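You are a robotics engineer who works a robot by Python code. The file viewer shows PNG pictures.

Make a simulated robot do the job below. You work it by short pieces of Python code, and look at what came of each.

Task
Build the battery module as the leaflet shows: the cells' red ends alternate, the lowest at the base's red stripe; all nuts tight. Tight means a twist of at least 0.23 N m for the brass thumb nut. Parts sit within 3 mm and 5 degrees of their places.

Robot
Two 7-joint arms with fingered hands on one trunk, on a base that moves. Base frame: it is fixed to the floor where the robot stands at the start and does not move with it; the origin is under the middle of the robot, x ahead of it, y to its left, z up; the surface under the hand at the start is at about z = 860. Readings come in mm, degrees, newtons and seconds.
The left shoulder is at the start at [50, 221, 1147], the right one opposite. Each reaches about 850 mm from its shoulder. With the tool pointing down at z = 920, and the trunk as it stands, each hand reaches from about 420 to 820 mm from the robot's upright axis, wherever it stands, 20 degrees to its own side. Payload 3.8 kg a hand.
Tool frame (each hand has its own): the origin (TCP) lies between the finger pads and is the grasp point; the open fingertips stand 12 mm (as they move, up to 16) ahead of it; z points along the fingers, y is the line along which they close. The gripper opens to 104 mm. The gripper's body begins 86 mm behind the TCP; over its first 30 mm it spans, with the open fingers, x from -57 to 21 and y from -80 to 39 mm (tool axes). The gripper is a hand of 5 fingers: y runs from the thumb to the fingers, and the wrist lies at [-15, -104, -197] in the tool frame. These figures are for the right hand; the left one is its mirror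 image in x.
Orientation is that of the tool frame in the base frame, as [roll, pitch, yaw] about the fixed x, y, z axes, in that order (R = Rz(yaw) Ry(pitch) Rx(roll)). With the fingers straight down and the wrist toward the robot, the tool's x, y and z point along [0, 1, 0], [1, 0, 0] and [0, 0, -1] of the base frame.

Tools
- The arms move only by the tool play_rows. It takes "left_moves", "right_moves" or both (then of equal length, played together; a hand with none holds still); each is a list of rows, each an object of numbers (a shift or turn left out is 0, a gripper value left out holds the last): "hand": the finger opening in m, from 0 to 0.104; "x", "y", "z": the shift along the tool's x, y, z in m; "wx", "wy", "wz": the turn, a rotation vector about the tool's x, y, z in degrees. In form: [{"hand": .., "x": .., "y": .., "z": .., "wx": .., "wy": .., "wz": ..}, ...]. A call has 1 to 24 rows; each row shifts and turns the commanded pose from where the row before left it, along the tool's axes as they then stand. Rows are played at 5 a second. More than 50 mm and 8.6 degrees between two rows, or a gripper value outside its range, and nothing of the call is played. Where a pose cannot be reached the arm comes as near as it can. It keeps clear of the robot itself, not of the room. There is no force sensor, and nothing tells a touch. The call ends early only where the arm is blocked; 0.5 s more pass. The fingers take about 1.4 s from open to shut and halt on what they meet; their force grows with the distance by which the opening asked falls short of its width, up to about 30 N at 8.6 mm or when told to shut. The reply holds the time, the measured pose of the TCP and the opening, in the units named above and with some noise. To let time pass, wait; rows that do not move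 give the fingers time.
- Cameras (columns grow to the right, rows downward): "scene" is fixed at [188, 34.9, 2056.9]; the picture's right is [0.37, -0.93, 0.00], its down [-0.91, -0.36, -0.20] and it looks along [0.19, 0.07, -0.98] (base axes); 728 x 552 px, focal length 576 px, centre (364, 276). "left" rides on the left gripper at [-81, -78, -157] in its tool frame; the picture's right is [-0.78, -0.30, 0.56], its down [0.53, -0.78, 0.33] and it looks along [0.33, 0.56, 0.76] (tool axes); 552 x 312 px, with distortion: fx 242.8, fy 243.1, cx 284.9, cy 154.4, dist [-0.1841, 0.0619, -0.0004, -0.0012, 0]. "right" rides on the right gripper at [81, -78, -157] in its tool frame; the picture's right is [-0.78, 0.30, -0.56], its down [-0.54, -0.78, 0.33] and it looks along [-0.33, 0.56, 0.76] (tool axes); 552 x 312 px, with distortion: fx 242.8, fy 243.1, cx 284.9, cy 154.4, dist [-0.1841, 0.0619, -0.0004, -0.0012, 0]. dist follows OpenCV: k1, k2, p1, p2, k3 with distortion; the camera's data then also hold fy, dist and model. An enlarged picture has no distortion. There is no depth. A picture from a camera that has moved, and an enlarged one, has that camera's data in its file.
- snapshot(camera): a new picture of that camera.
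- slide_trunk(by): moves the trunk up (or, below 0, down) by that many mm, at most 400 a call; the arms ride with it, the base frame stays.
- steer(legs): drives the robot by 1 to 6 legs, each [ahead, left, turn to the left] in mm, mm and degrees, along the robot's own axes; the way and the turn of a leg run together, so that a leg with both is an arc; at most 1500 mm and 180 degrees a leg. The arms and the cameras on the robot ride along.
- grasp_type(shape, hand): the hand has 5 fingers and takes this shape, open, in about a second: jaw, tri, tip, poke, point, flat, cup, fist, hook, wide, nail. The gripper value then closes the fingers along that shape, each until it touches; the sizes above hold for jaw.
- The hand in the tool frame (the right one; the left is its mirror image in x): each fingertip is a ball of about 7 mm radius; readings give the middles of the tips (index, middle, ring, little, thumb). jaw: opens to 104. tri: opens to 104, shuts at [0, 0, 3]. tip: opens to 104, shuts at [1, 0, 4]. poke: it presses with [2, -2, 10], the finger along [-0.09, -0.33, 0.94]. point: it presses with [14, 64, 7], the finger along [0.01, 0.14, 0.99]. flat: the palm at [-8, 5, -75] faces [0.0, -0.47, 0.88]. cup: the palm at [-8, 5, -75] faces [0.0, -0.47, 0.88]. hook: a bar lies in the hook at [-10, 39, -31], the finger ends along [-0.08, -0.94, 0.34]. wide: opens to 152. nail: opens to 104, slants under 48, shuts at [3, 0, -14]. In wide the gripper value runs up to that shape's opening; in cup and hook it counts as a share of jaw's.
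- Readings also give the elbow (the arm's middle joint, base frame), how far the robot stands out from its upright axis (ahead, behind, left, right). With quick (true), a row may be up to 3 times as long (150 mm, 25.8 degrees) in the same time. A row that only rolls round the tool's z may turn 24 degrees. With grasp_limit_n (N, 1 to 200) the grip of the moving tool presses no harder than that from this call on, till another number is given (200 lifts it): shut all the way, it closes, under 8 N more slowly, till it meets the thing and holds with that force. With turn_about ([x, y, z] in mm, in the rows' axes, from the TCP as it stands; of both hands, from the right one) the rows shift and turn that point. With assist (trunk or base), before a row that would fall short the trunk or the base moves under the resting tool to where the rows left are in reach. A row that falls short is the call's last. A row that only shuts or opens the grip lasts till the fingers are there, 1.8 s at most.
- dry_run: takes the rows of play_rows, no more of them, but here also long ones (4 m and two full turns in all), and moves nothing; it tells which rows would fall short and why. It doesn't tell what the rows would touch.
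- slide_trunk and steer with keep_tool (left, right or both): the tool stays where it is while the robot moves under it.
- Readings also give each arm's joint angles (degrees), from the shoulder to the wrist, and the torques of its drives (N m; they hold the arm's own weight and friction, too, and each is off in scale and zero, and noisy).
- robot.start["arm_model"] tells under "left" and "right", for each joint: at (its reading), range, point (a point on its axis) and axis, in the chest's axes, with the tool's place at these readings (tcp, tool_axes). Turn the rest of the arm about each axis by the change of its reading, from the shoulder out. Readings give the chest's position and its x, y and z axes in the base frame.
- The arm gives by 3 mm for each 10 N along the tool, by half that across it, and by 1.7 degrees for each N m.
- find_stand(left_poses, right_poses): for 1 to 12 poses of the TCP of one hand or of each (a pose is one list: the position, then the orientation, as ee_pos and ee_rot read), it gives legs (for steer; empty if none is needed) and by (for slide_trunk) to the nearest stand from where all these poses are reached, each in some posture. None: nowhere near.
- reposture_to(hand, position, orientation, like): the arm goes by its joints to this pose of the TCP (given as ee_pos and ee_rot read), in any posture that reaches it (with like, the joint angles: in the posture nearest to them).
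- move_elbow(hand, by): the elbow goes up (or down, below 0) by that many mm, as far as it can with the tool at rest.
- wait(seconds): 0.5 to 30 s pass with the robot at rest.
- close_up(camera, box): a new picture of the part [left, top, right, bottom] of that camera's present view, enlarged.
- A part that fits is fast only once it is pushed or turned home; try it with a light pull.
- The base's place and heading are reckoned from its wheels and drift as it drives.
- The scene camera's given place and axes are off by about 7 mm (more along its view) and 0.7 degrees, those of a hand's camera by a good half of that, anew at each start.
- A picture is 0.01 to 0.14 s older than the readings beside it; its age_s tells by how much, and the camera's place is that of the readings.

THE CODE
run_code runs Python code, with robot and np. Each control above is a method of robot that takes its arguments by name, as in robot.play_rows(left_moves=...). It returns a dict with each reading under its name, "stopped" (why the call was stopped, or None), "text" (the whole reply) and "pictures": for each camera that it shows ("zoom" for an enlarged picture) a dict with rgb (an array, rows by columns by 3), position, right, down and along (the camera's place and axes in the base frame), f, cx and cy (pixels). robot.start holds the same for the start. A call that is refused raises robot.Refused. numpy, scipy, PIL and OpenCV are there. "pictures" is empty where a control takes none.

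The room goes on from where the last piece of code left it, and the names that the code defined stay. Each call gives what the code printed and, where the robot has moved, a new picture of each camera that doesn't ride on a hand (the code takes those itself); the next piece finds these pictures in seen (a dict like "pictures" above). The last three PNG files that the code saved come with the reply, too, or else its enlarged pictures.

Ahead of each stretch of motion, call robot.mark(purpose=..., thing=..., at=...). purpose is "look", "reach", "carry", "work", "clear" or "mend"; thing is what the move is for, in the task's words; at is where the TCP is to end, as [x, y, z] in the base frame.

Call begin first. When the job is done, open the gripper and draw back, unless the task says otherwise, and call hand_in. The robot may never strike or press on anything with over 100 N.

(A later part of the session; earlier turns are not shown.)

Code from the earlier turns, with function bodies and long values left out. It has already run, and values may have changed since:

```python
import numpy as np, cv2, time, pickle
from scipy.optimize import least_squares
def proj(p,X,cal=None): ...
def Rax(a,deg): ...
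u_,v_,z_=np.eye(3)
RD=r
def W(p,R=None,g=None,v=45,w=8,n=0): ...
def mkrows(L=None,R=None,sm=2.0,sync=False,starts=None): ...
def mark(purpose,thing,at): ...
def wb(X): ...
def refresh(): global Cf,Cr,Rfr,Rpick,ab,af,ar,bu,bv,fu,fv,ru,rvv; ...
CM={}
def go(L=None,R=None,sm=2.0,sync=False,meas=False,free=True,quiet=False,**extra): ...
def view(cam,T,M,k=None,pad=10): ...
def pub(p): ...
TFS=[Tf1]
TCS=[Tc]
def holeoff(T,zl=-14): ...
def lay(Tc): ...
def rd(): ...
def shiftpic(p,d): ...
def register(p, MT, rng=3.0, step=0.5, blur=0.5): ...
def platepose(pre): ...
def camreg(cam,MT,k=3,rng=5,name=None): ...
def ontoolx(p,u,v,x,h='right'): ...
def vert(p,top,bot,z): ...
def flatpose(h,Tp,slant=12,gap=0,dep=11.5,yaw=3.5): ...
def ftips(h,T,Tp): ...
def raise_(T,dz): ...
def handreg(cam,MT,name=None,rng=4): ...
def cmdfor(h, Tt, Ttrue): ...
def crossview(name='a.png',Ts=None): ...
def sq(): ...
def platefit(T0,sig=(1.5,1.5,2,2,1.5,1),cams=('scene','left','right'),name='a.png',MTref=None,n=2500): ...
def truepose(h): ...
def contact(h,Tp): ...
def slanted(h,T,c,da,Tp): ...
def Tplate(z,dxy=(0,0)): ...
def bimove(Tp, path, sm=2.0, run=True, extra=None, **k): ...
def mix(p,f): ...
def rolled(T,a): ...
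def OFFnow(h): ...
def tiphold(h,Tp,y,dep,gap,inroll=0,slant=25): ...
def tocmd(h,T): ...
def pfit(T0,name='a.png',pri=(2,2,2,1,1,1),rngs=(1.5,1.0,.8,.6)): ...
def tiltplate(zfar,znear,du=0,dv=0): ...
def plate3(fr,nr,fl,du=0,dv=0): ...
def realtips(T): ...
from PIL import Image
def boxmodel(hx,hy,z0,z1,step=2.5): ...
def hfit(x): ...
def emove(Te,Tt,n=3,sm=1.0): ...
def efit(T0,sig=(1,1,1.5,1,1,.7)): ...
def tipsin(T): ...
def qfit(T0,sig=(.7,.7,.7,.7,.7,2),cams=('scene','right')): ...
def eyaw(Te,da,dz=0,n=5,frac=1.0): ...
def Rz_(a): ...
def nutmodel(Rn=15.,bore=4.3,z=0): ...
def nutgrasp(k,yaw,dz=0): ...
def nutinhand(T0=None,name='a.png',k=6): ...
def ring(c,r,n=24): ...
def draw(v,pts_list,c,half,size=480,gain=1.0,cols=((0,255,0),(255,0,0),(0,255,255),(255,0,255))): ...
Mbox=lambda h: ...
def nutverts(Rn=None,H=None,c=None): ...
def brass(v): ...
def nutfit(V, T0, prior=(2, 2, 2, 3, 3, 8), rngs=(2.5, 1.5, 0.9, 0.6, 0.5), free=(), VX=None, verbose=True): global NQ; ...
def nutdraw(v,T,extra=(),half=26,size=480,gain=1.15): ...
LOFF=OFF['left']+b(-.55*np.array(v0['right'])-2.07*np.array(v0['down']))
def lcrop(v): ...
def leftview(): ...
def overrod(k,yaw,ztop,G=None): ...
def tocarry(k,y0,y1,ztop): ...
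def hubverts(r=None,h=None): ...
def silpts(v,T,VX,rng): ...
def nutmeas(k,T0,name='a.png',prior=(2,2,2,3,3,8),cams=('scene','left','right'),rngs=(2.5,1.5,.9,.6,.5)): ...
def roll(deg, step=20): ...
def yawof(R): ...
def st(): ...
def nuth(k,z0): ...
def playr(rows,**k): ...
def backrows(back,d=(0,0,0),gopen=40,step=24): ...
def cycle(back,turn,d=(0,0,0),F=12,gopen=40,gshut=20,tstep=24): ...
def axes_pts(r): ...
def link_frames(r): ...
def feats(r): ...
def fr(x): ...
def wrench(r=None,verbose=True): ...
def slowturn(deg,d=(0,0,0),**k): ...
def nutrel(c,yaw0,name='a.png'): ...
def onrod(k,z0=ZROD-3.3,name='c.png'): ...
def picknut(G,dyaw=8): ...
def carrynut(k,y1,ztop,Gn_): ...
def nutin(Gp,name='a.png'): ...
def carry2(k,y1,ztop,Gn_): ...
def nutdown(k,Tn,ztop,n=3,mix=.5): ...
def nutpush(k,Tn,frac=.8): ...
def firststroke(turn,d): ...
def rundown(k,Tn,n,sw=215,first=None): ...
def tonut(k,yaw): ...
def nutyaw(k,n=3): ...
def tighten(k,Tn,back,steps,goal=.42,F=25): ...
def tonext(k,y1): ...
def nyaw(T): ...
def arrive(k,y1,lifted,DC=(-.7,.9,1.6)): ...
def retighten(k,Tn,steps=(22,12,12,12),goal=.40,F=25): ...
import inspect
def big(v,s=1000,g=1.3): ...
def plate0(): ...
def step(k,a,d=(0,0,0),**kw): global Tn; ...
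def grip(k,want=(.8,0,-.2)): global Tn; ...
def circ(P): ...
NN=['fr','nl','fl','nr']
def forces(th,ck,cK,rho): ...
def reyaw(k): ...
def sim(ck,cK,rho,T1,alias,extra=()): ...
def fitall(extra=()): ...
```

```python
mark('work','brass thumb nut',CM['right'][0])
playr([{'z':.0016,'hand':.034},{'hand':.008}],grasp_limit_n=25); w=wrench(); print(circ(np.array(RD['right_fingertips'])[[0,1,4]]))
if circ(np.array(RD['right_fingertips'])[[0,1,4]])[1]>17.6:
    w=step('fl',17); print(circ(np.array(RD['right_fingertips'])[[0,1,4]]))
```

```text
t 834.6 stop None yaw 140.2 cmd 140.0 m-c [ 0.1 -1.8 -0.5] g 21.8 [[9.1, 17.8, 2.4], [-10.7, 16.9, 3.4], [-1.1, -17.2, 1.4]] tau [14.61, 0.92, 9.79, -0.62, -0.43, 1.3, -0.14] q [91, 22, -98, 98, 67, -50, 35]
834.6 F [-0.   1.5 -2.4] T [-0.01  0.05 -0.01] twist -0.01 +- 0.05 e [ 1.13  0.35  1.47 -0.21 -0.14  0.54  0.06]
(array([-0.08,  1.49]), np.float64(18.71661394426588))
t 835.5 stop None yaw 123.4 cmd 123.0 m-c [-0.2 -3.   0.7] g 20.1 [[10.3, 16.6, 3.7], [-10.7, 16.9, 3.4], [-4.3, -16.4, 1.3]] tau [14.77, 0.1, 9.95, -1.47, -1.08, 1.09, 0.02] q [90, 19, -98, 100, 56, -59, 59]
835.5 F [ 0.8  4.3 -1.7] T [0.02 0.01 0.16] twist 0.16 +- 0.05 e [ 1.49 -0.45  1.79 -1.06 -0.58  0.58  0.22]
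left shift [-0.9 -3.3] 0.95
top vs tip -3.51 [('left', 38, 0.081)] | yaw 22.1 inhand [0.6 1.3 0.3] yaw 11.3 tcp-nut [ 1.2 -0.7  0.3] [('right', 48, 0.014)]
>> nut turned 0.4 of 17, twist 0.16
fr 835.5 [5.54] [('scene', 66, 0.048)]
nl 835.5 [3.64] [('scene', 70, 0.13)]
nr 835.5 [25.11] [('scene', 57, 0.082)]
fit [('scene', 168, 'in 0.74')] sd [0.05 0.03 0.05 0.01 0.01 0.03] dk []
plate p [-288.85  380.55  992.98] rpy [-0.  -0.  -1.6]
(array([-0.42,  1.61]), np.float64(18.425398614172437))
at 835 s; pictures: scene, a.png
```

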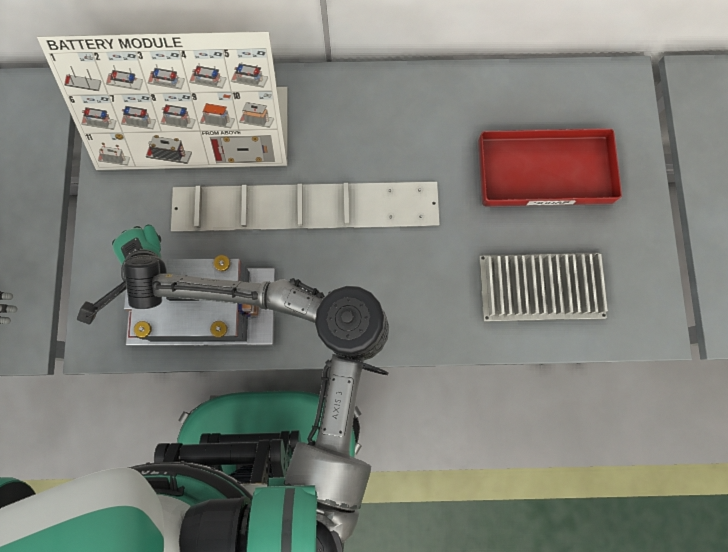

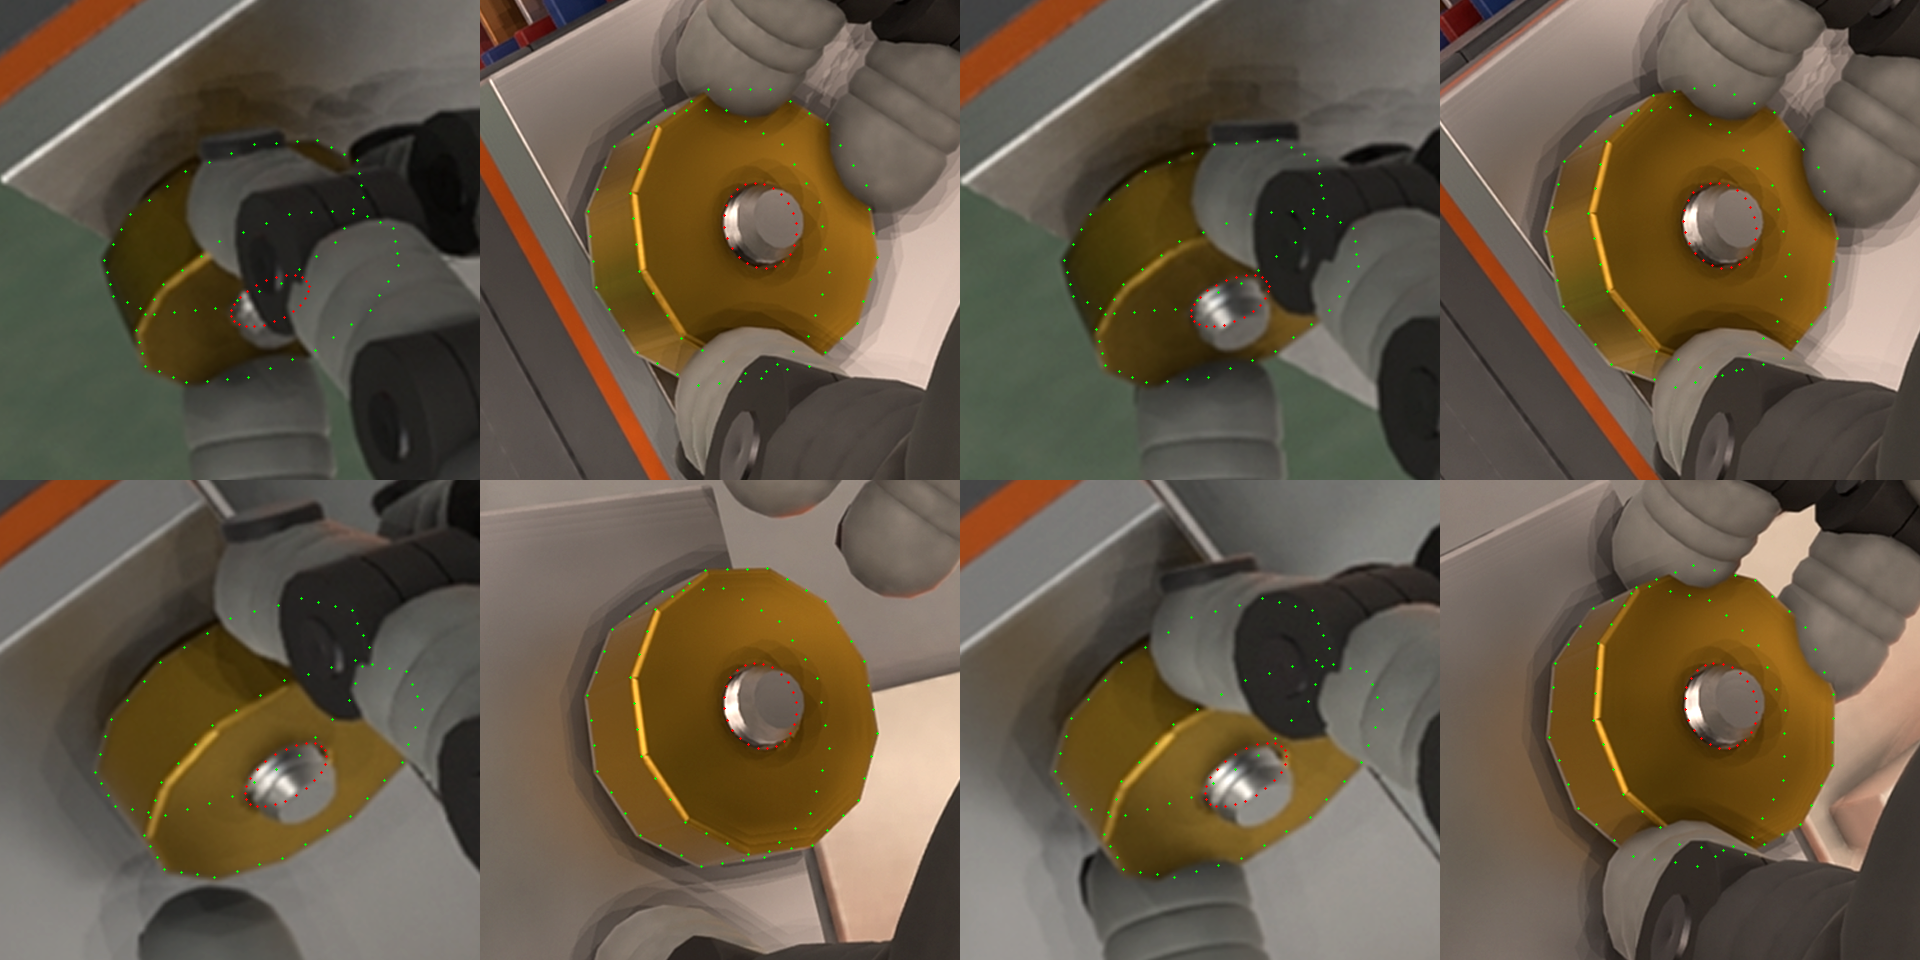

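```python
w=step('fl',11,d=(0,0,1.0)); print(circ(np.array(RD['right_fingertips'])[[0,1,4]]))
```

```text
t 836.3 stop None yaw 112.8 cmd 112.0 m-c [-2.4 -4.7  0.6] g 18.2 [[9.4, 15.4, 2.3], [-10.7, 16.9, 3.4], [-5.3, -16.1, 1.4]] tau [14.94, 2.66, 9.35, -3.01, -1.56, -0.24, 0.07] q [90, 17, -98, 100, 51, -67, 71]
836.3 F [-3.   3.5 -2.6] T [ 0.04 -0.    0.41] twist 0.41 +- 0.05 e [ 1.76  2.13  1.31 -2.63 -0.95 -0.59  0.27]
left shift [-0.7 -3. ] 0.95
top vs tip -3.50 [('left', 40, 0.099)] | yaw 21.7 inhand [-1.   0.7  0.7] yaw 1.2 tcp-nut [-0.6 -1.   0.7] [('right', 44, 0.019)]
>> nut turned 0.4 of 11, twist 0.41
fr 836.3 [5.69] [('scene', 66, 0.041)]
nl 836.3 [3.49] [('scene', 69, 0.123)]
nr 836.3 [25.15] [('scene', 57, 0.088)]
fit [('scene', 167, 'in 0.76')] sd [0.05 0.03 0.05 0.01 0.01 0.03] dk []
plate p [-288.87  380.53  992.99] rpy [-0.  -0.  -1.6]
(array([-1.75,  1.42]), np.float64(17.879060744113936))
at 836 s; pictures: scene, a.png
```

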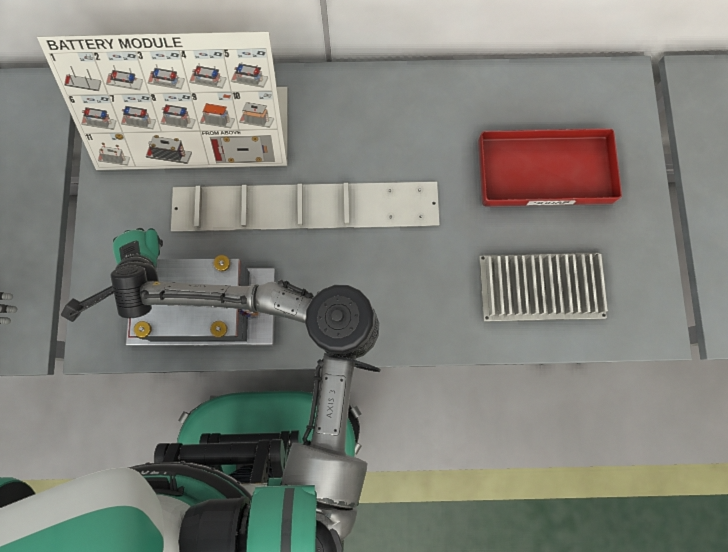

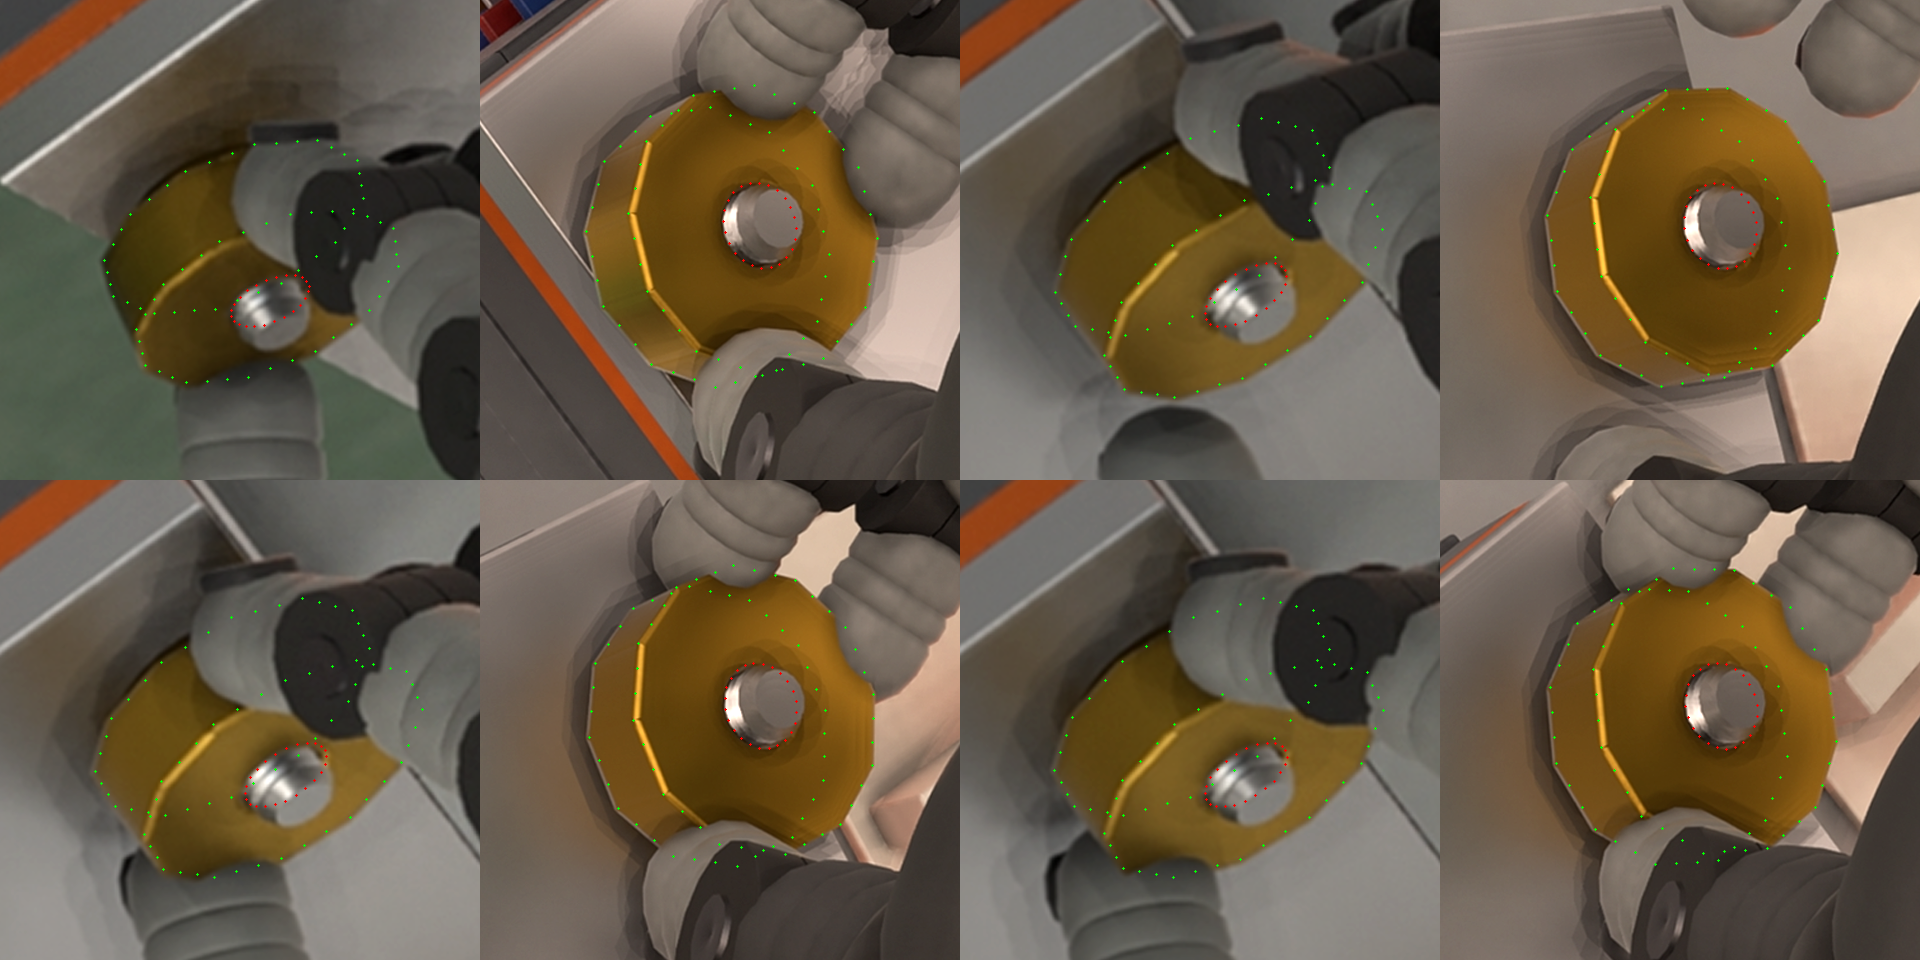

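```python
p,R=CM['right']; pe=np.array([-40.,340.,1110.]); y0=yawof(R)
WRr=[W(p+[0,0,22],Rz_(y0),g=46,n=2),W(p+[25,-8,62],Rz_(y0),g=70,n=2),W(np.array([-150.,375,1105]),Rz_(y0+3),g=95,v=45),W(pe,Rz_(y0+4),g=104,v=35)]
kw,trs=mkrows(None,WRr,starts=CM,sm=1.0); print([p_.round(0).astype(int).tolist() for p_,_,_ in trs['right'][1]]); t=robot.dry_run(**kw)['text']; print(t[:200])
if 'every row' in t:
    mark('clear','brass thumb nut',pe); playr([{'hand':.042}]); w=wrench()
    go(None,WRr,sm=1.0,free=False); st()
```

```text
[[-357, 444, 1013], [-357, 444, 1024], [-351, 443, 1038], [-339, 439, 1058], [-316, 431, 1073], [-276, 418, 1081], [-235, 404, 1089], [-195, 390, 1096], [-155, 377, 1104], [-121, 366, 1106], [-88, 355, 1108], [-56, 345, 1109], [-40, 340, 1110]]
every row is in reach
right fingertips at the last pose, as now bent (base frame): [[299.0, 188.0, 1108.0], [314.0, 176.0, 1108.0], [312.0, 151.0, 1176.0], [320.0, 141.0, 1181.0], [288.0, 154.0, 1109.
t 837.9 stop None yaw 112.2 cmd 112.0 m-c [-1.6 -1.7  1.4] g 42.9 [[8.8, 27.9, 4.1], [-9.0, 28.2, 3.2], [-0.4, -29.2, 2.9]] tau [12.86, 0.12, 8.04, -0.42, -0.55, 0.39, -0.2] q [90, 17, -98, 100, 51, -67, 72]
837.9 F [0.3 0.1 0.3] T [ 0.02 -0.   -0.01] twist -0.01 +- 0.05 e [-0.36 -0.39  0.   -0.03  0.07  0.04 -0.  ]
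right rows 13 t 841.0 at [ -39.   340.8 1112.1] err [1.03 0.78 2.05] [ 0.04  0.31 -0.06] m-c [1.  0.8 2.1] g 97.5 q [100, 91, -87, 141, 82, -63, 28]
t 841.0 stop None yaw 115.9 cmd 116.0 m-c [1.  0.8 2.1] g 97.5 [[9.0, 53.8, 4.9], [-8.2, 59.0, 4.2], [0.6, -60.8, 0.8]] tau [5.55, -0.75, 6.5, -1.84, -0.26, 0.75, -0.16] q [100, 91, -87, 141, 82, -63, 28]
at 841 s; pictures: scene
```

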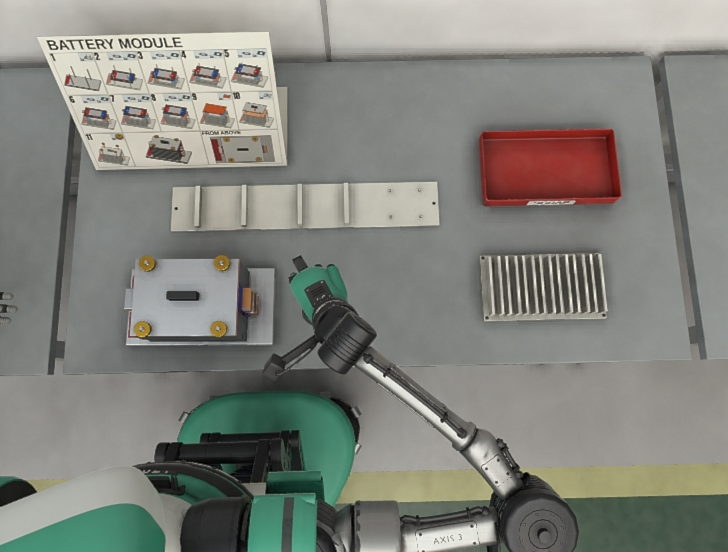

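```python
T=plate0(); print(holeoff(T,-7.5)[:,:2])
for q in NN: nutyaw(q,2)
a=robot.close_up(camera='scene',box=[110,240,290,360])['pictures']['zoom']['rgb']
l=robot.close_up(camera='left',box=[262,66,452,236])['pictures']['zoom']['rgb']
r=robot.snapshot(camera='right')['pictures']['right']['rgb']
f=lambda a,w,g=1.: cv2.resize(np.clip(a*g,0,255).astype(np.uint8),(w,int(w*a.shape[0]/a.shape[1])),interpolation=cv2.INTER_CUBIC)
Image.fromarray(f(a,1400)).save('a.png'); Image.fromarray(f(l,1500,1.3)).save('b.png'); Image.fromarray(f(r,1300,1.1)).save('c.png')
```

```text
fit [('scene', 248, 'in 0.75')] sd [0.05 0.04 0.05 0.01 0.01 0.03] dk []
plate p [-288.76  380.52  992.96] rpy [-0.   -0.   -1.59]
[[ 0.96 -0.47]
 [ 0.87 -0.47]
 [ 0.96 -0.37]
 [ 0.87 -0.37]]
fr 841.0 [5.53 5.65] [('scene', 66, 0.04)]
nl 841.0 [3.4  3.84] [('scene', 69, 0.119)]
fl 841.0 [22.19 21.99] [('scene', 76, 0.1)]
nr 841.0 [24.99 24.95] [('scene', 60, 0.083)]
at 841 s; pictures: a.png, b.png, c.png
```

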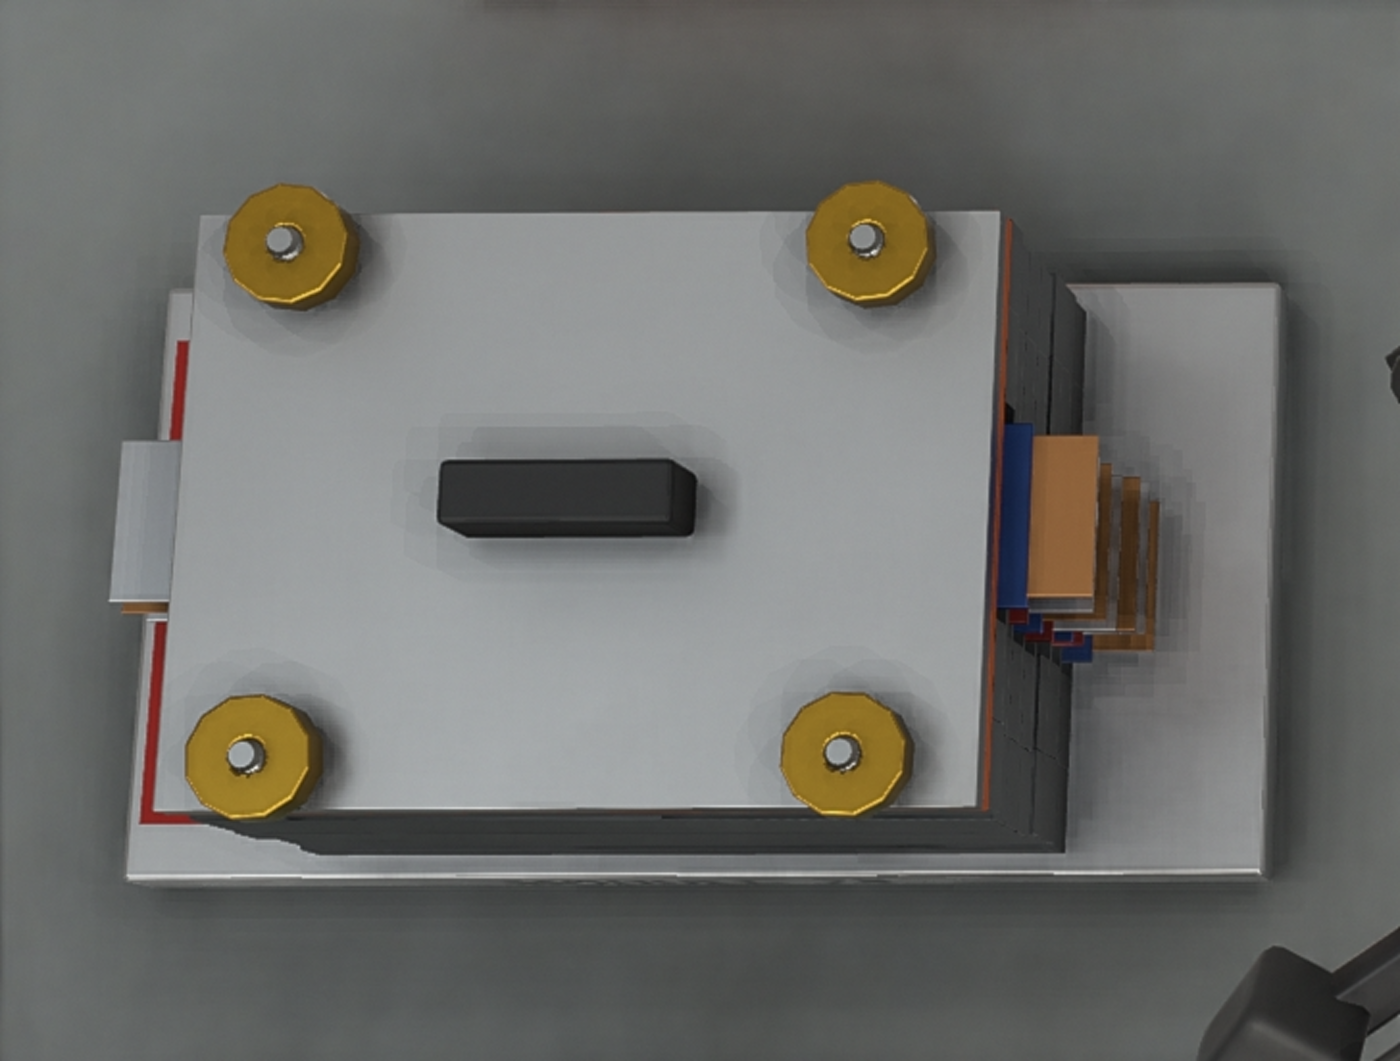

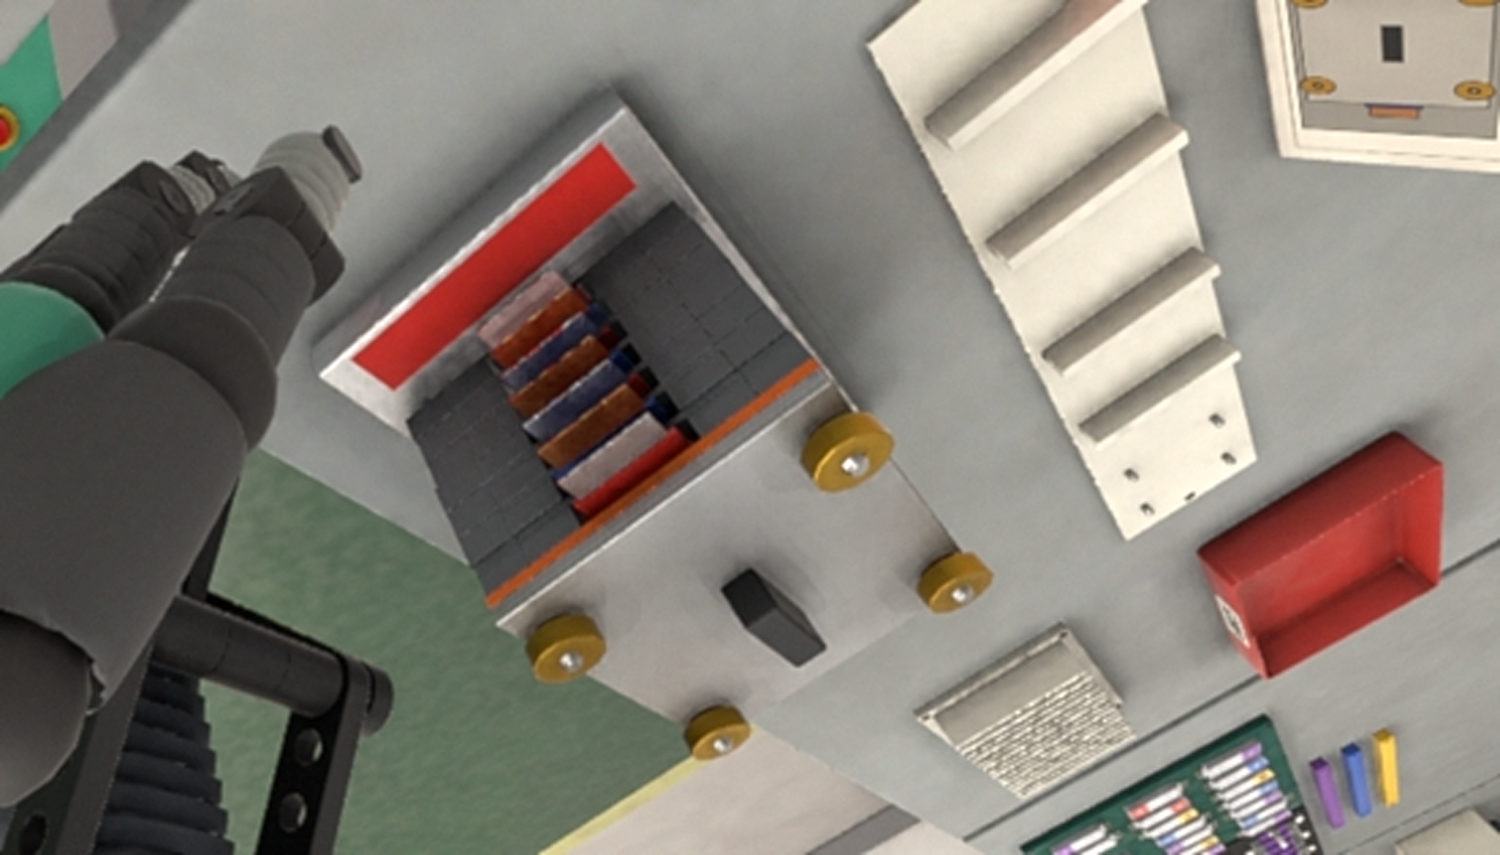

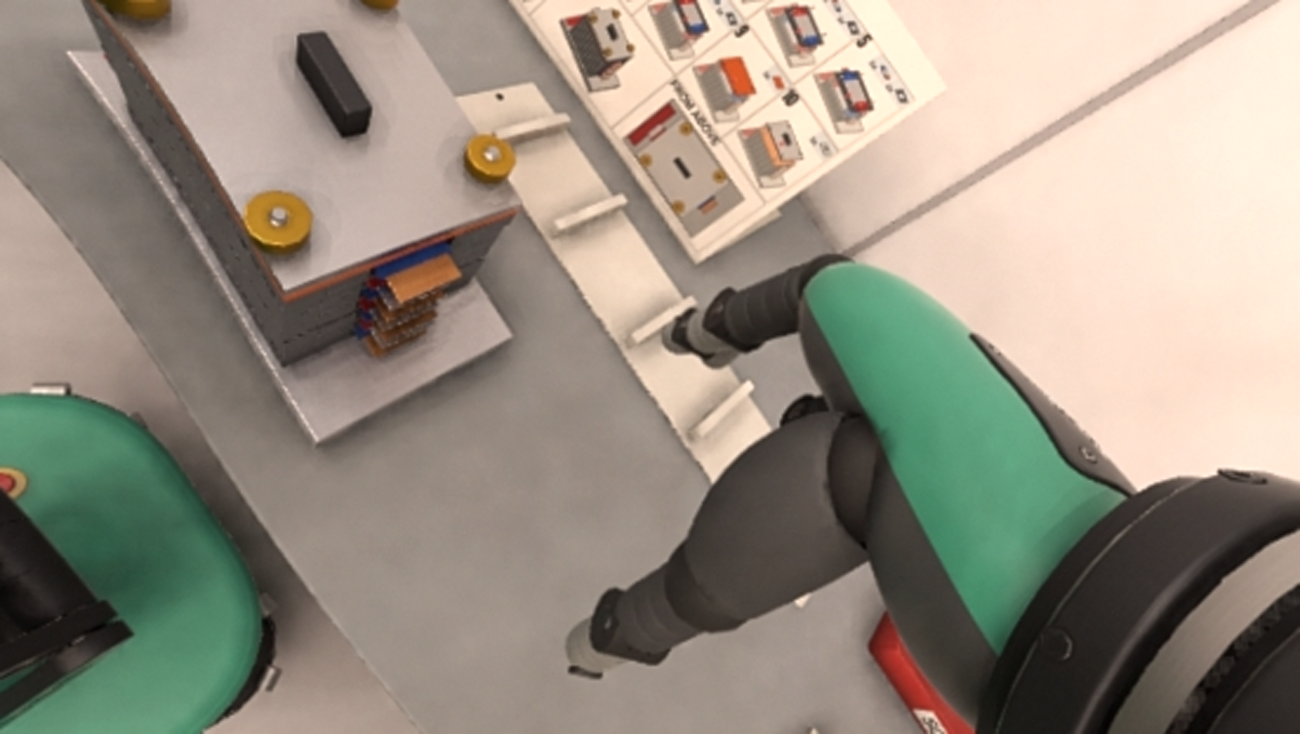

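```python
names_=[n for n,v_ in globals().items() if callable(v_) and hasattr(v_,'__code__') and not n.startswith('_')]
print(names_)
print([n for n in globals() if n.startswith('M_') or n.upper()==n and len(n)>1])
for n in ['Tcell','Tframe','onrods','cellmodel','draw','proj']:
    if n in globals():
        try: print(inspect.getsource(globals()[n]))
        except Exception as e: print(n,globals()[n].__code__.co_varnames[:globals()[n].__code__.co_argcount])
vs=view('scene',(np.array([Cr[0]+110,Cr[1],930.]),np.eye(3)),Mbox(45),k=6); vr=view('right',(np.array([Cr[0]+110,Cr[1],930.]),np.eye(3)),Mbox(50),k=6)
Image.fromarray(f(vs['rgb'],1200,1.4)).save('a.png'); Image.fromarray(f(vr['rgb'],1200,1.4)).save('b.png')
```

```text
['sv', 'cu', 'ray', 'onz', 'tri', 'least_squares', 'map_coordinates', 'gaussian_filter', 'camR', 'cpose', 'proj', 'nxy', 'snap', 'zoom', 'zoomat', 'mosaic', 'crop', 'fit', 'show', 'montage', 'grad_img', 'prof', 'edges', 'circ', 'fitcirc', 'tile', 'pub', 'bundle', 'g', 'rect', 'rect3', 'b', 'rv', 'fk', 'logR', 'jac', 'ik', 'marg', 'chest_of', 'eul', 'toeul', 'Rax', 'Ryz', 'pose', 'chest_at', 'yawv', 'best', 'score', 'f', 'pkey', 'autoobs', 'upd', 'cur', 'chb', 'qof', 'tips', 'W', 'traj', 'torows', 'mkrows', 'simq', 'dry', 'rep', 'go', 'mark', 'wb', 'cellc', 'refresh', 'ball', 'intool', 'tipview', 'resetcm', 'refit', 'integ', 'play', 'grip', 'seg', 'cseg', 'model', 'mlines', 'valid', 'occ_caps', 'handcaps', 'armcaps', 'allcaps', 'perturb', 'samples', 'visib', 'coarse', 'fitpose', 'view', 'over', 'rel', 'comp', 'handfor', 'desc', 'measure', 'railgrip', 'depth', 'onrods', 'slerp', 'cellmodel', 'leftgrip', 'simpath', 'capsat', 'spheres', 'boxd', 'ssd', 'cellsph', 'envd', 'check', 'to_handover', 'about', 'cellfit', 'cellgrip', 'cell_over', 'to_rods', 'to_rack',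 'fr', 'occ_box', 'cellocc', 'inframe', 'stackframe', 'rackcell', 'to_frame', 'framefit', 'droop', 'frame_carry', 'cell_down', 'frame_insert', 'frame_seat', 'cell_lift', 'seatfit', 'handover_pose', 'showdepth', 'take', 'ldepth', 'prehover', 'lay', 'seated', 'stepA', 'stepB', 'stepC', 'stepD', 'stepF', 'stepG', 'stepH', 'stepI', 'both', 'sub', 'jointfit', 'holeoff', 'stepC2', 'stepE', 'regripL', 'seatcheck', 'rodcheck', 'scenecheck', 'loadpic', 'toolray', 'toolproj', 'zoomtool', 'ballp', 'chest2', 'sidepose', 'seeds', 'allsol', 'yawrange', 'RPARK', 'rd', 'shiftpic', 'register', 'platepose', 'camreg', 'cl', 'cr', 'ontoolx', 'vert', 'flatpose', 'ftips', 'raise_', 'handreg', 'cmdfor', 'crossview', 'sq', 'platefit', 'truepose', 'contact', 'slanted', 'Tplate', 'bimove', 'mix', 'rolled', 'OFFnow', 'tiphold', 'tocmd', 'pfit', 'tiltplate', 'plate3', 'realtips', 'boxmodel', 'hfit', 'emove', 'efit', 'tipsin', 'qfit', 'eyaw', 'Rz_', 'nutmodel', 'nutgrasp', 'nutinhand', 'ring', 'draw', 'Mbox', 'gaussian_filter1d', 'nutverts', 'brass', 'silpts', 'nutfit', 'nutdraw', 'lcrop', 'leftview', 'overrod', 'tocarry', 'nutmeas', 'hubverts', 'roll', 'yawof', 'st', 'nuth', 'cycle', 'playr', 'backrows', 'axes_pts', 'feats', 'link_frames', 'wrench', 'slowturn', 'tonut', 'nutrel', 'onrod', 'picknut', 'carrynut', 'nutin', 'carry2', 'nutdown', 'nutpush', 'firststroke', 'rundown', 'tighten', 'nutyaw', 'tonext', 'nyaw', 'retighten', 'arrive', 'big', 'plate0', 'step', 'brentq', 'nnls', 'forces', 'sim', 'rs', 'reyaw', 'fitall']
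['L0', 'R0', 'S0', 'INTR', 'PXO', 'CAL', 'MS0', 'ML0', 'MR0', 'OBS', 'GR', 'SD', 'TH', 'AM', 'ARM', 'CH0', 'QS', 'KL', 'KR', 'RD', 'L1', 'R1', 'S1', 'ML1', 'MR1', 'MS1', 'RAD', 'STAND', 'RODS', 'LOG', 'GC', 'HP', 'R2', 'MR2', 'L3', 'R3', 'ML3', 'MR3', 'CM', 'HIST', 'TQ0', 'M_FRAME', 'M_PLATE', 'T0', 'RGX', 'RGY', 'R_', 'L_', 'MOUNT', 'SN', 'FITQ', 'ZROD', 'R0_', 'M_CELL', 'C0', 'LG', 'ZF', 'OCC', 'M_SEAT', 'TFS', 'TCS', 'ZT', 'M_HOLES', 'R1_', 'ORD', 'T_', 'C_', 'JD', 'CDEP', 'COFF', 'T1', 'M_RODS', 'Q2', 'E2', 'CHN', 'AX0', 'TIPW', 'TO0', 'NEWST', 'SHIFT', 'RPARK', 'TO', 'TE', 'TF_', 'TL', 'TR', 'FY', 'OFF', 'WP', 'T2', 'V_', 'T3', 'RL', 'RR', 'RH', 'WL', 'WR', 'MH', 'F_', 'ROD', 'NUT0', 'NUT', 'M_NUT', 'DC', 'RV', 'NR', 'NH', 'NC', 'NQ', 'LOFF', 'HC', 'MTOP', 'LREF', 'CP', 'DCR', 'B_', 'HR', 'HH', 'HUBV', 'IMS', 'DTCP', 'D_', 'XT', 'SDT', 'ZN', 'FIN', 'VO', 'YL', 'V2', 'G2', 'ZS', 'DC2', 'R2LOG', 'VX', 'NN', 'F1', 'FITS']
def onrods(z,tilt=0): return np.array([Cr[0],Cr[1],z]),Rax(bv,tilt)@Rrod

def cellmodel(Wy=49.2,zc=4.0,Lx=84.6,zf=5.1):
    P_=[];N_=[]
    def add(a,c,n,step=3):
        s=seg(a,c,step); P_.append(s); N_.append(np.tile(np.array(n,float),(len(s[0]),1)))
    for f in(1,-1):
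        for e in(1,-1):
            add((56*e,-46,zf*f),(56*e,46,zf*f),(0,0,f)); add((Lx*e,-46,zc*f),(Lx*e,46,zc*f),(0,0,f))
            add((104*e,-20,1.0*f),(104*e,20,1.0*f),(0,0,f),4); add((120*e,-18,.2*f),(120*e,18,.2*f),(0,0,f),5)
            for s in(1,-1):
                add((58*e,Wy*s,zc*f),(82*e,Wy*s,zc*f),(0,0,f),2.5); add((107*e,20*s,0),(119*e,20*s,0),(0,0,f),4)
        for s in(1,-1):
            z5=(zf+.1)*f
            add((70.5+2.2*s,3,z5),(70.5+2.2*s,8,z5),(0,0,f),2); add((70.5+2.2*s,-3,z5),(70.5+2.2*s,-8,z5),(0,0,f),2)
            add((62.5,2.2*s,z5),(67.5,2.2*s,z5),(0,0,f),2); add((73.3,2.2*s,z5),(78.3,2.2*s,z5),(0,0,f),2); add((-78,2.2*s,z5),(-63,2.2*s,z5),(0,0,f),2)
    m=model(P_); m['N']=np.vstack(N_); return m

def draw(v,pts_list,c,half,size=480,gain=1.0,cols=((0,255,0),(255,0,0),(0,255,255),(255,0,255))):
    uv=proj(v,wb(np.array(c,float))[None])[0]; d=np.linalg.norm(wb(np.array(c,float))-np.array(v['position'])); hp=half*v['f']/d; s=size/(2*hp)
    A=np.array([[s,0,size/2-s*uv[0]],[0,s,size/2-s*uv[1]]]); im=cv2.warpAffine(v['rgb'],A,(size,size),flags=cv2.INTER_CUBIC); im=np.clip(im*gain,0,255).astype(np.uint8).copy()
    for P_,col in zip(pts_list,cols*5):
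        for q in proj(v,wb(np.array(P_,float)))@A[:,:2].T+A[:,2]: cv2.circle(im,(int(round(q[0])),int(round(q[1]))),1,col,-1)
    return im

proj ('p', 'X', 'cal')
at 841 s; pictures: a.png, b.png
```

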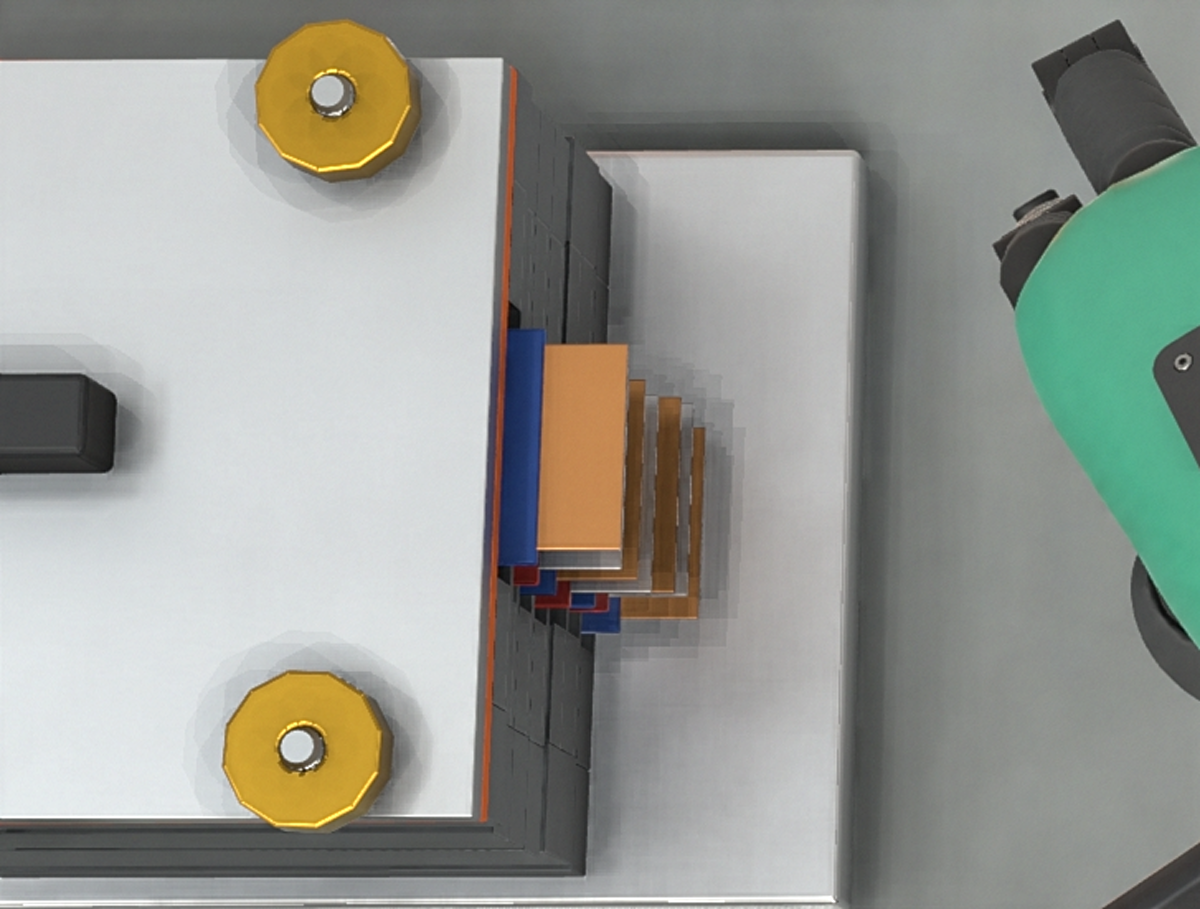

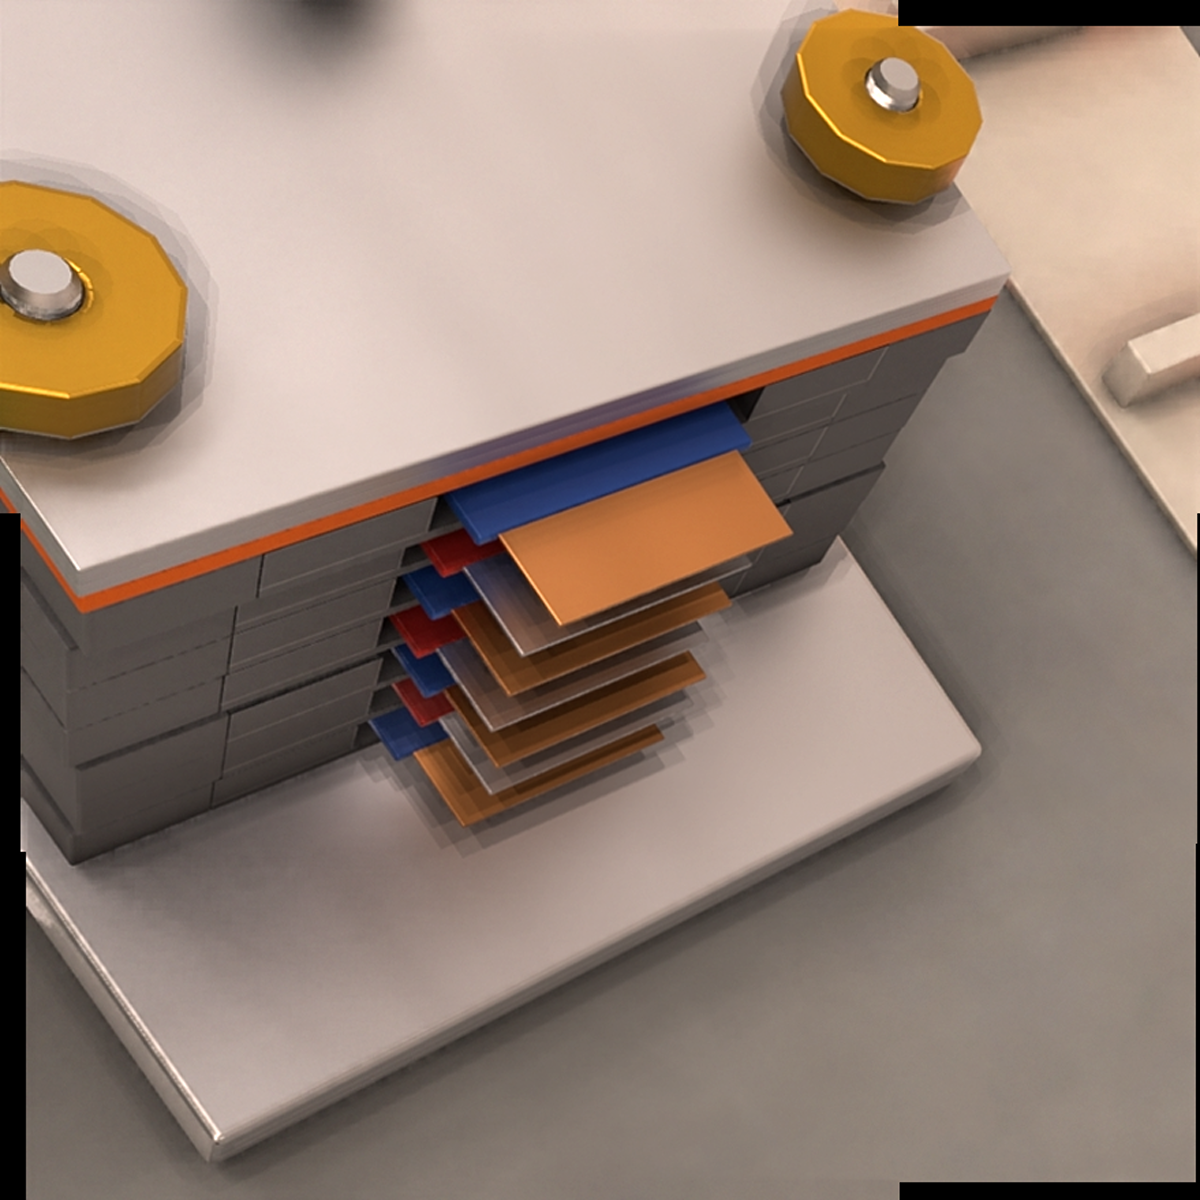

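```python
print([np.round(t[0]-Cr*[1,1,0],1).tolist() for t in (TCS.values() if isinstance(TCS,dict) else TCS)])
print([np.round(t[0]-Cr*[1,1,0],1).tolist() for t in (TFS.values() if isinstance(TFS,dict) else TFS)])
zs=[t[0][2] for t in (TCS.values() if isinstance(TCS,dict) else TCS)]
zl=np.polyval(np.polyfit(range(len(zs)),zs,1),range(7)); print(zl)
sc=1200/vs['rgb'].shape[1]
near={7:(622,549),6:(621,569),5:(637,579),4:(652,593),3:(673,592),2:(686,596),1:(696,618)}; far={7:(628,345),5:(645,380),4:(659,395),3:(681,397),2:(693,404),1:(705,427)}
Rb=Rax(z_,ab)
def back(uv,z):
    s=least_squares(lambda x:(proj(vs,wb(np.array([x[0],x[1],z]))[None])[0]+.5)*sc-.5-np.array(uv),[Cr[0]+120,Cr[1]]); return (Rb.T@np.r_[s.x-Cr[:2],0])[:2]
for k in range(1,8): print(k,'near',(back(near[k],zl[k-1])-[120,-20]).round(1),'far',(back(far[k],zl[k-1])-[120,20]).round(1) if k in far else None)
```

```text
[[0.8, -1.0, 887.4], [0.7, 1.0, 901.0], [1.3, 0.1, 916.9], [-0.7, -0.7, 930.4], [-0.1, -0.0, 944.4], [-1.6, 1.1, 958.3], [1.3, 0.2, 974.4]]
[[0.7, 0.0, 894.3], [0.5, 0.9, 907.9], [0.2, -0.2, 921.8], [-0.8, -0.7, 936.3], [-0.8, 0.1, 950.4], [0.1, -0.7, 964.7], [0.4, -0.1, 980.3]]
[887.22 901.61 916.01 930.4  944.79 959.18 973.58]
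1 near [ 0.2 -1.3] far [ 0.8 -1.3]
2 near [0.7 1.2] far [0.8 1. ]
3 near [ 0.7 -0.1] far [ 1.  -0.1]
4 near [-0.8 -2.3] far [-0.8 -2.2]
5 near [-1.1 -1.6] far [-0.9 -1.8]
6 near [-1.5 -1.7] far None
7 near [ 1.4 -0. ] far [ 1.1 -0.2]
at 841 s; pictures: none, as the robot has not moved
```

```python
cL=np.array([Cr[0]-110,Cr[1]+3,930.])
vl=shiftpic(view('left',(cL,np.eye(3)),Mbox(55),k=6),LOFF)
def P(x,y,z): return np.r_[Cr[:2],0]+Rb@np.array([x,y,0])+[0,0,z]
pts=[np.array([P(-120,s*20,z) for z in zl for s in(1,-1)]),np.array([P(-120,y,z) for z in zl for y in (-23,-17,17,23)]),np.array([P(-98,s*73,993)+[.9,-.4,0] for s in(1,-1)])]
im=draw(vl,[],cL,75,1400,1.5); uv=proj(vl,wb(cL)[None])[0]; s_=1400/(2*75*vl['f']/np.linalg.norm(wb(cL)-np.array(vl['position'])))
for P_,col in zip(pts,[(0,255,0),(255,255,0),(0,255,255)]):
    for q in (proj(vl,wb(P_))-uv)*s_+700: cv2.circle(im,(int(q[0]),int(q[1])),3,col,-1)
Image.fromarray(im).save('a.png')
```

```text
at 841 s; pictures: a.png
```

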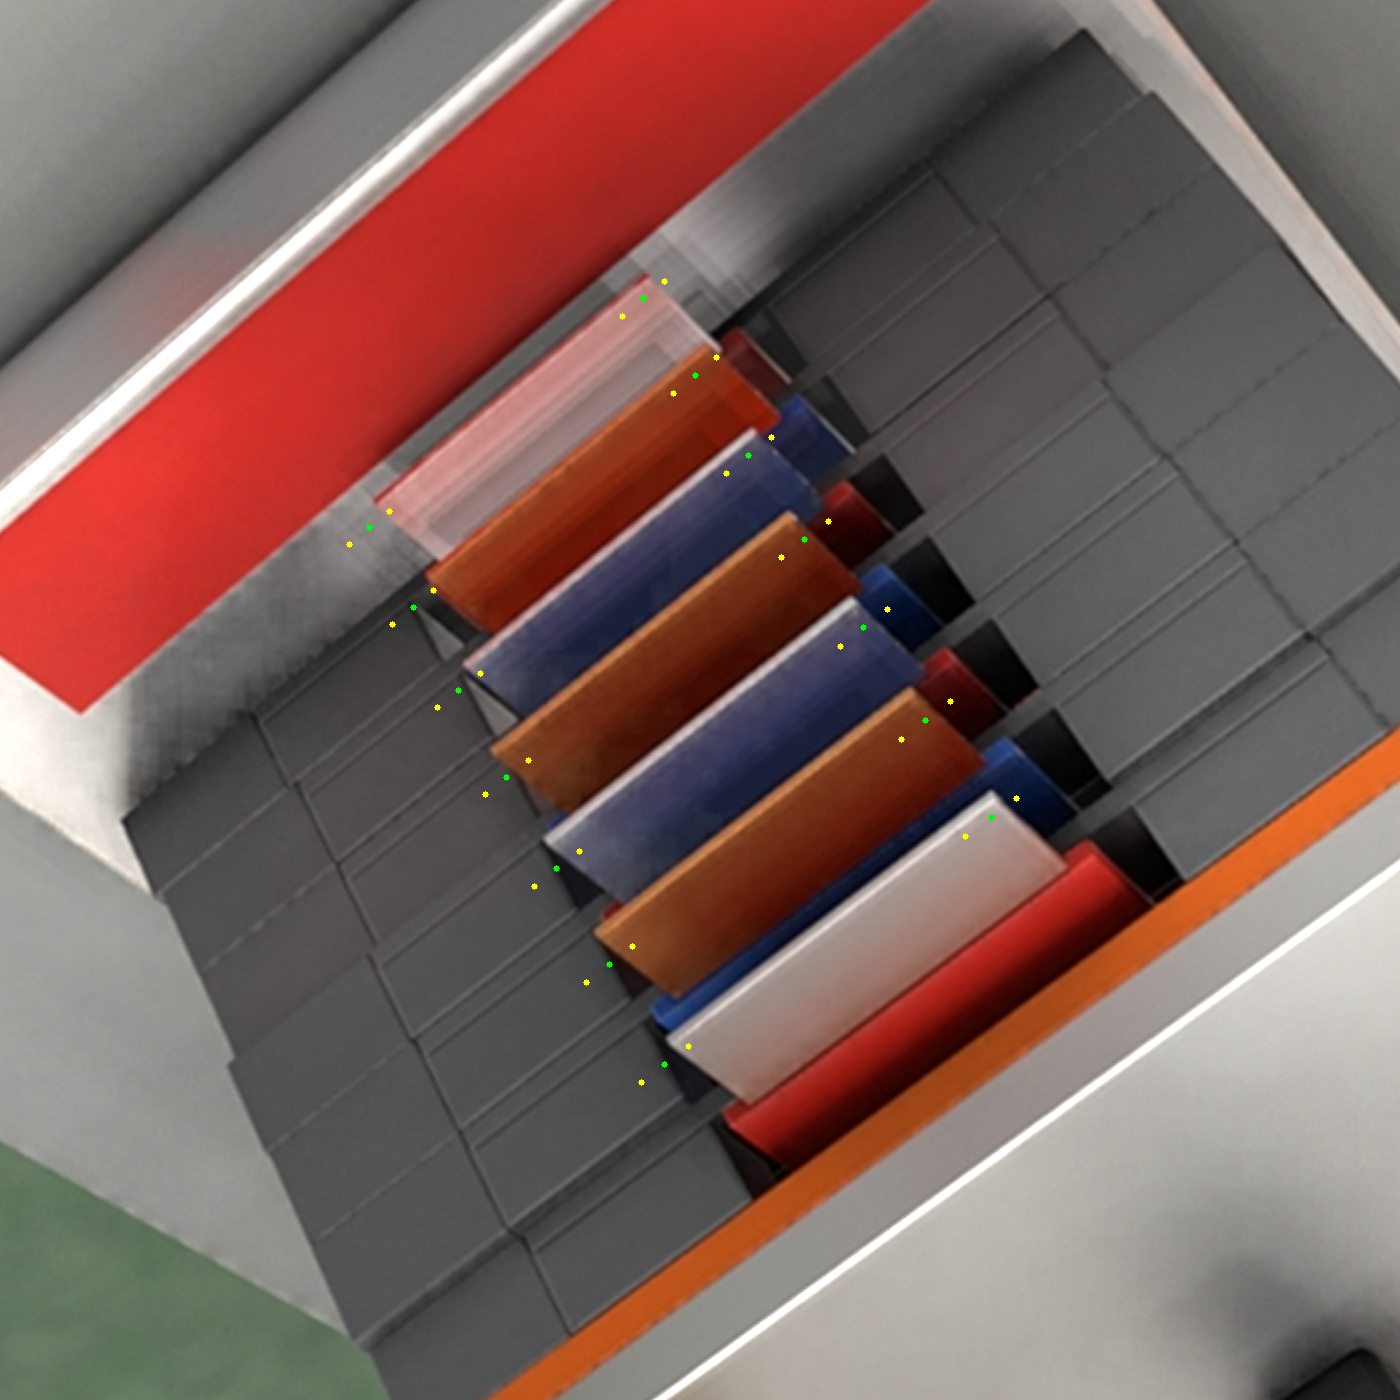

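Request:
hand_in()

```text
Handed in.
```

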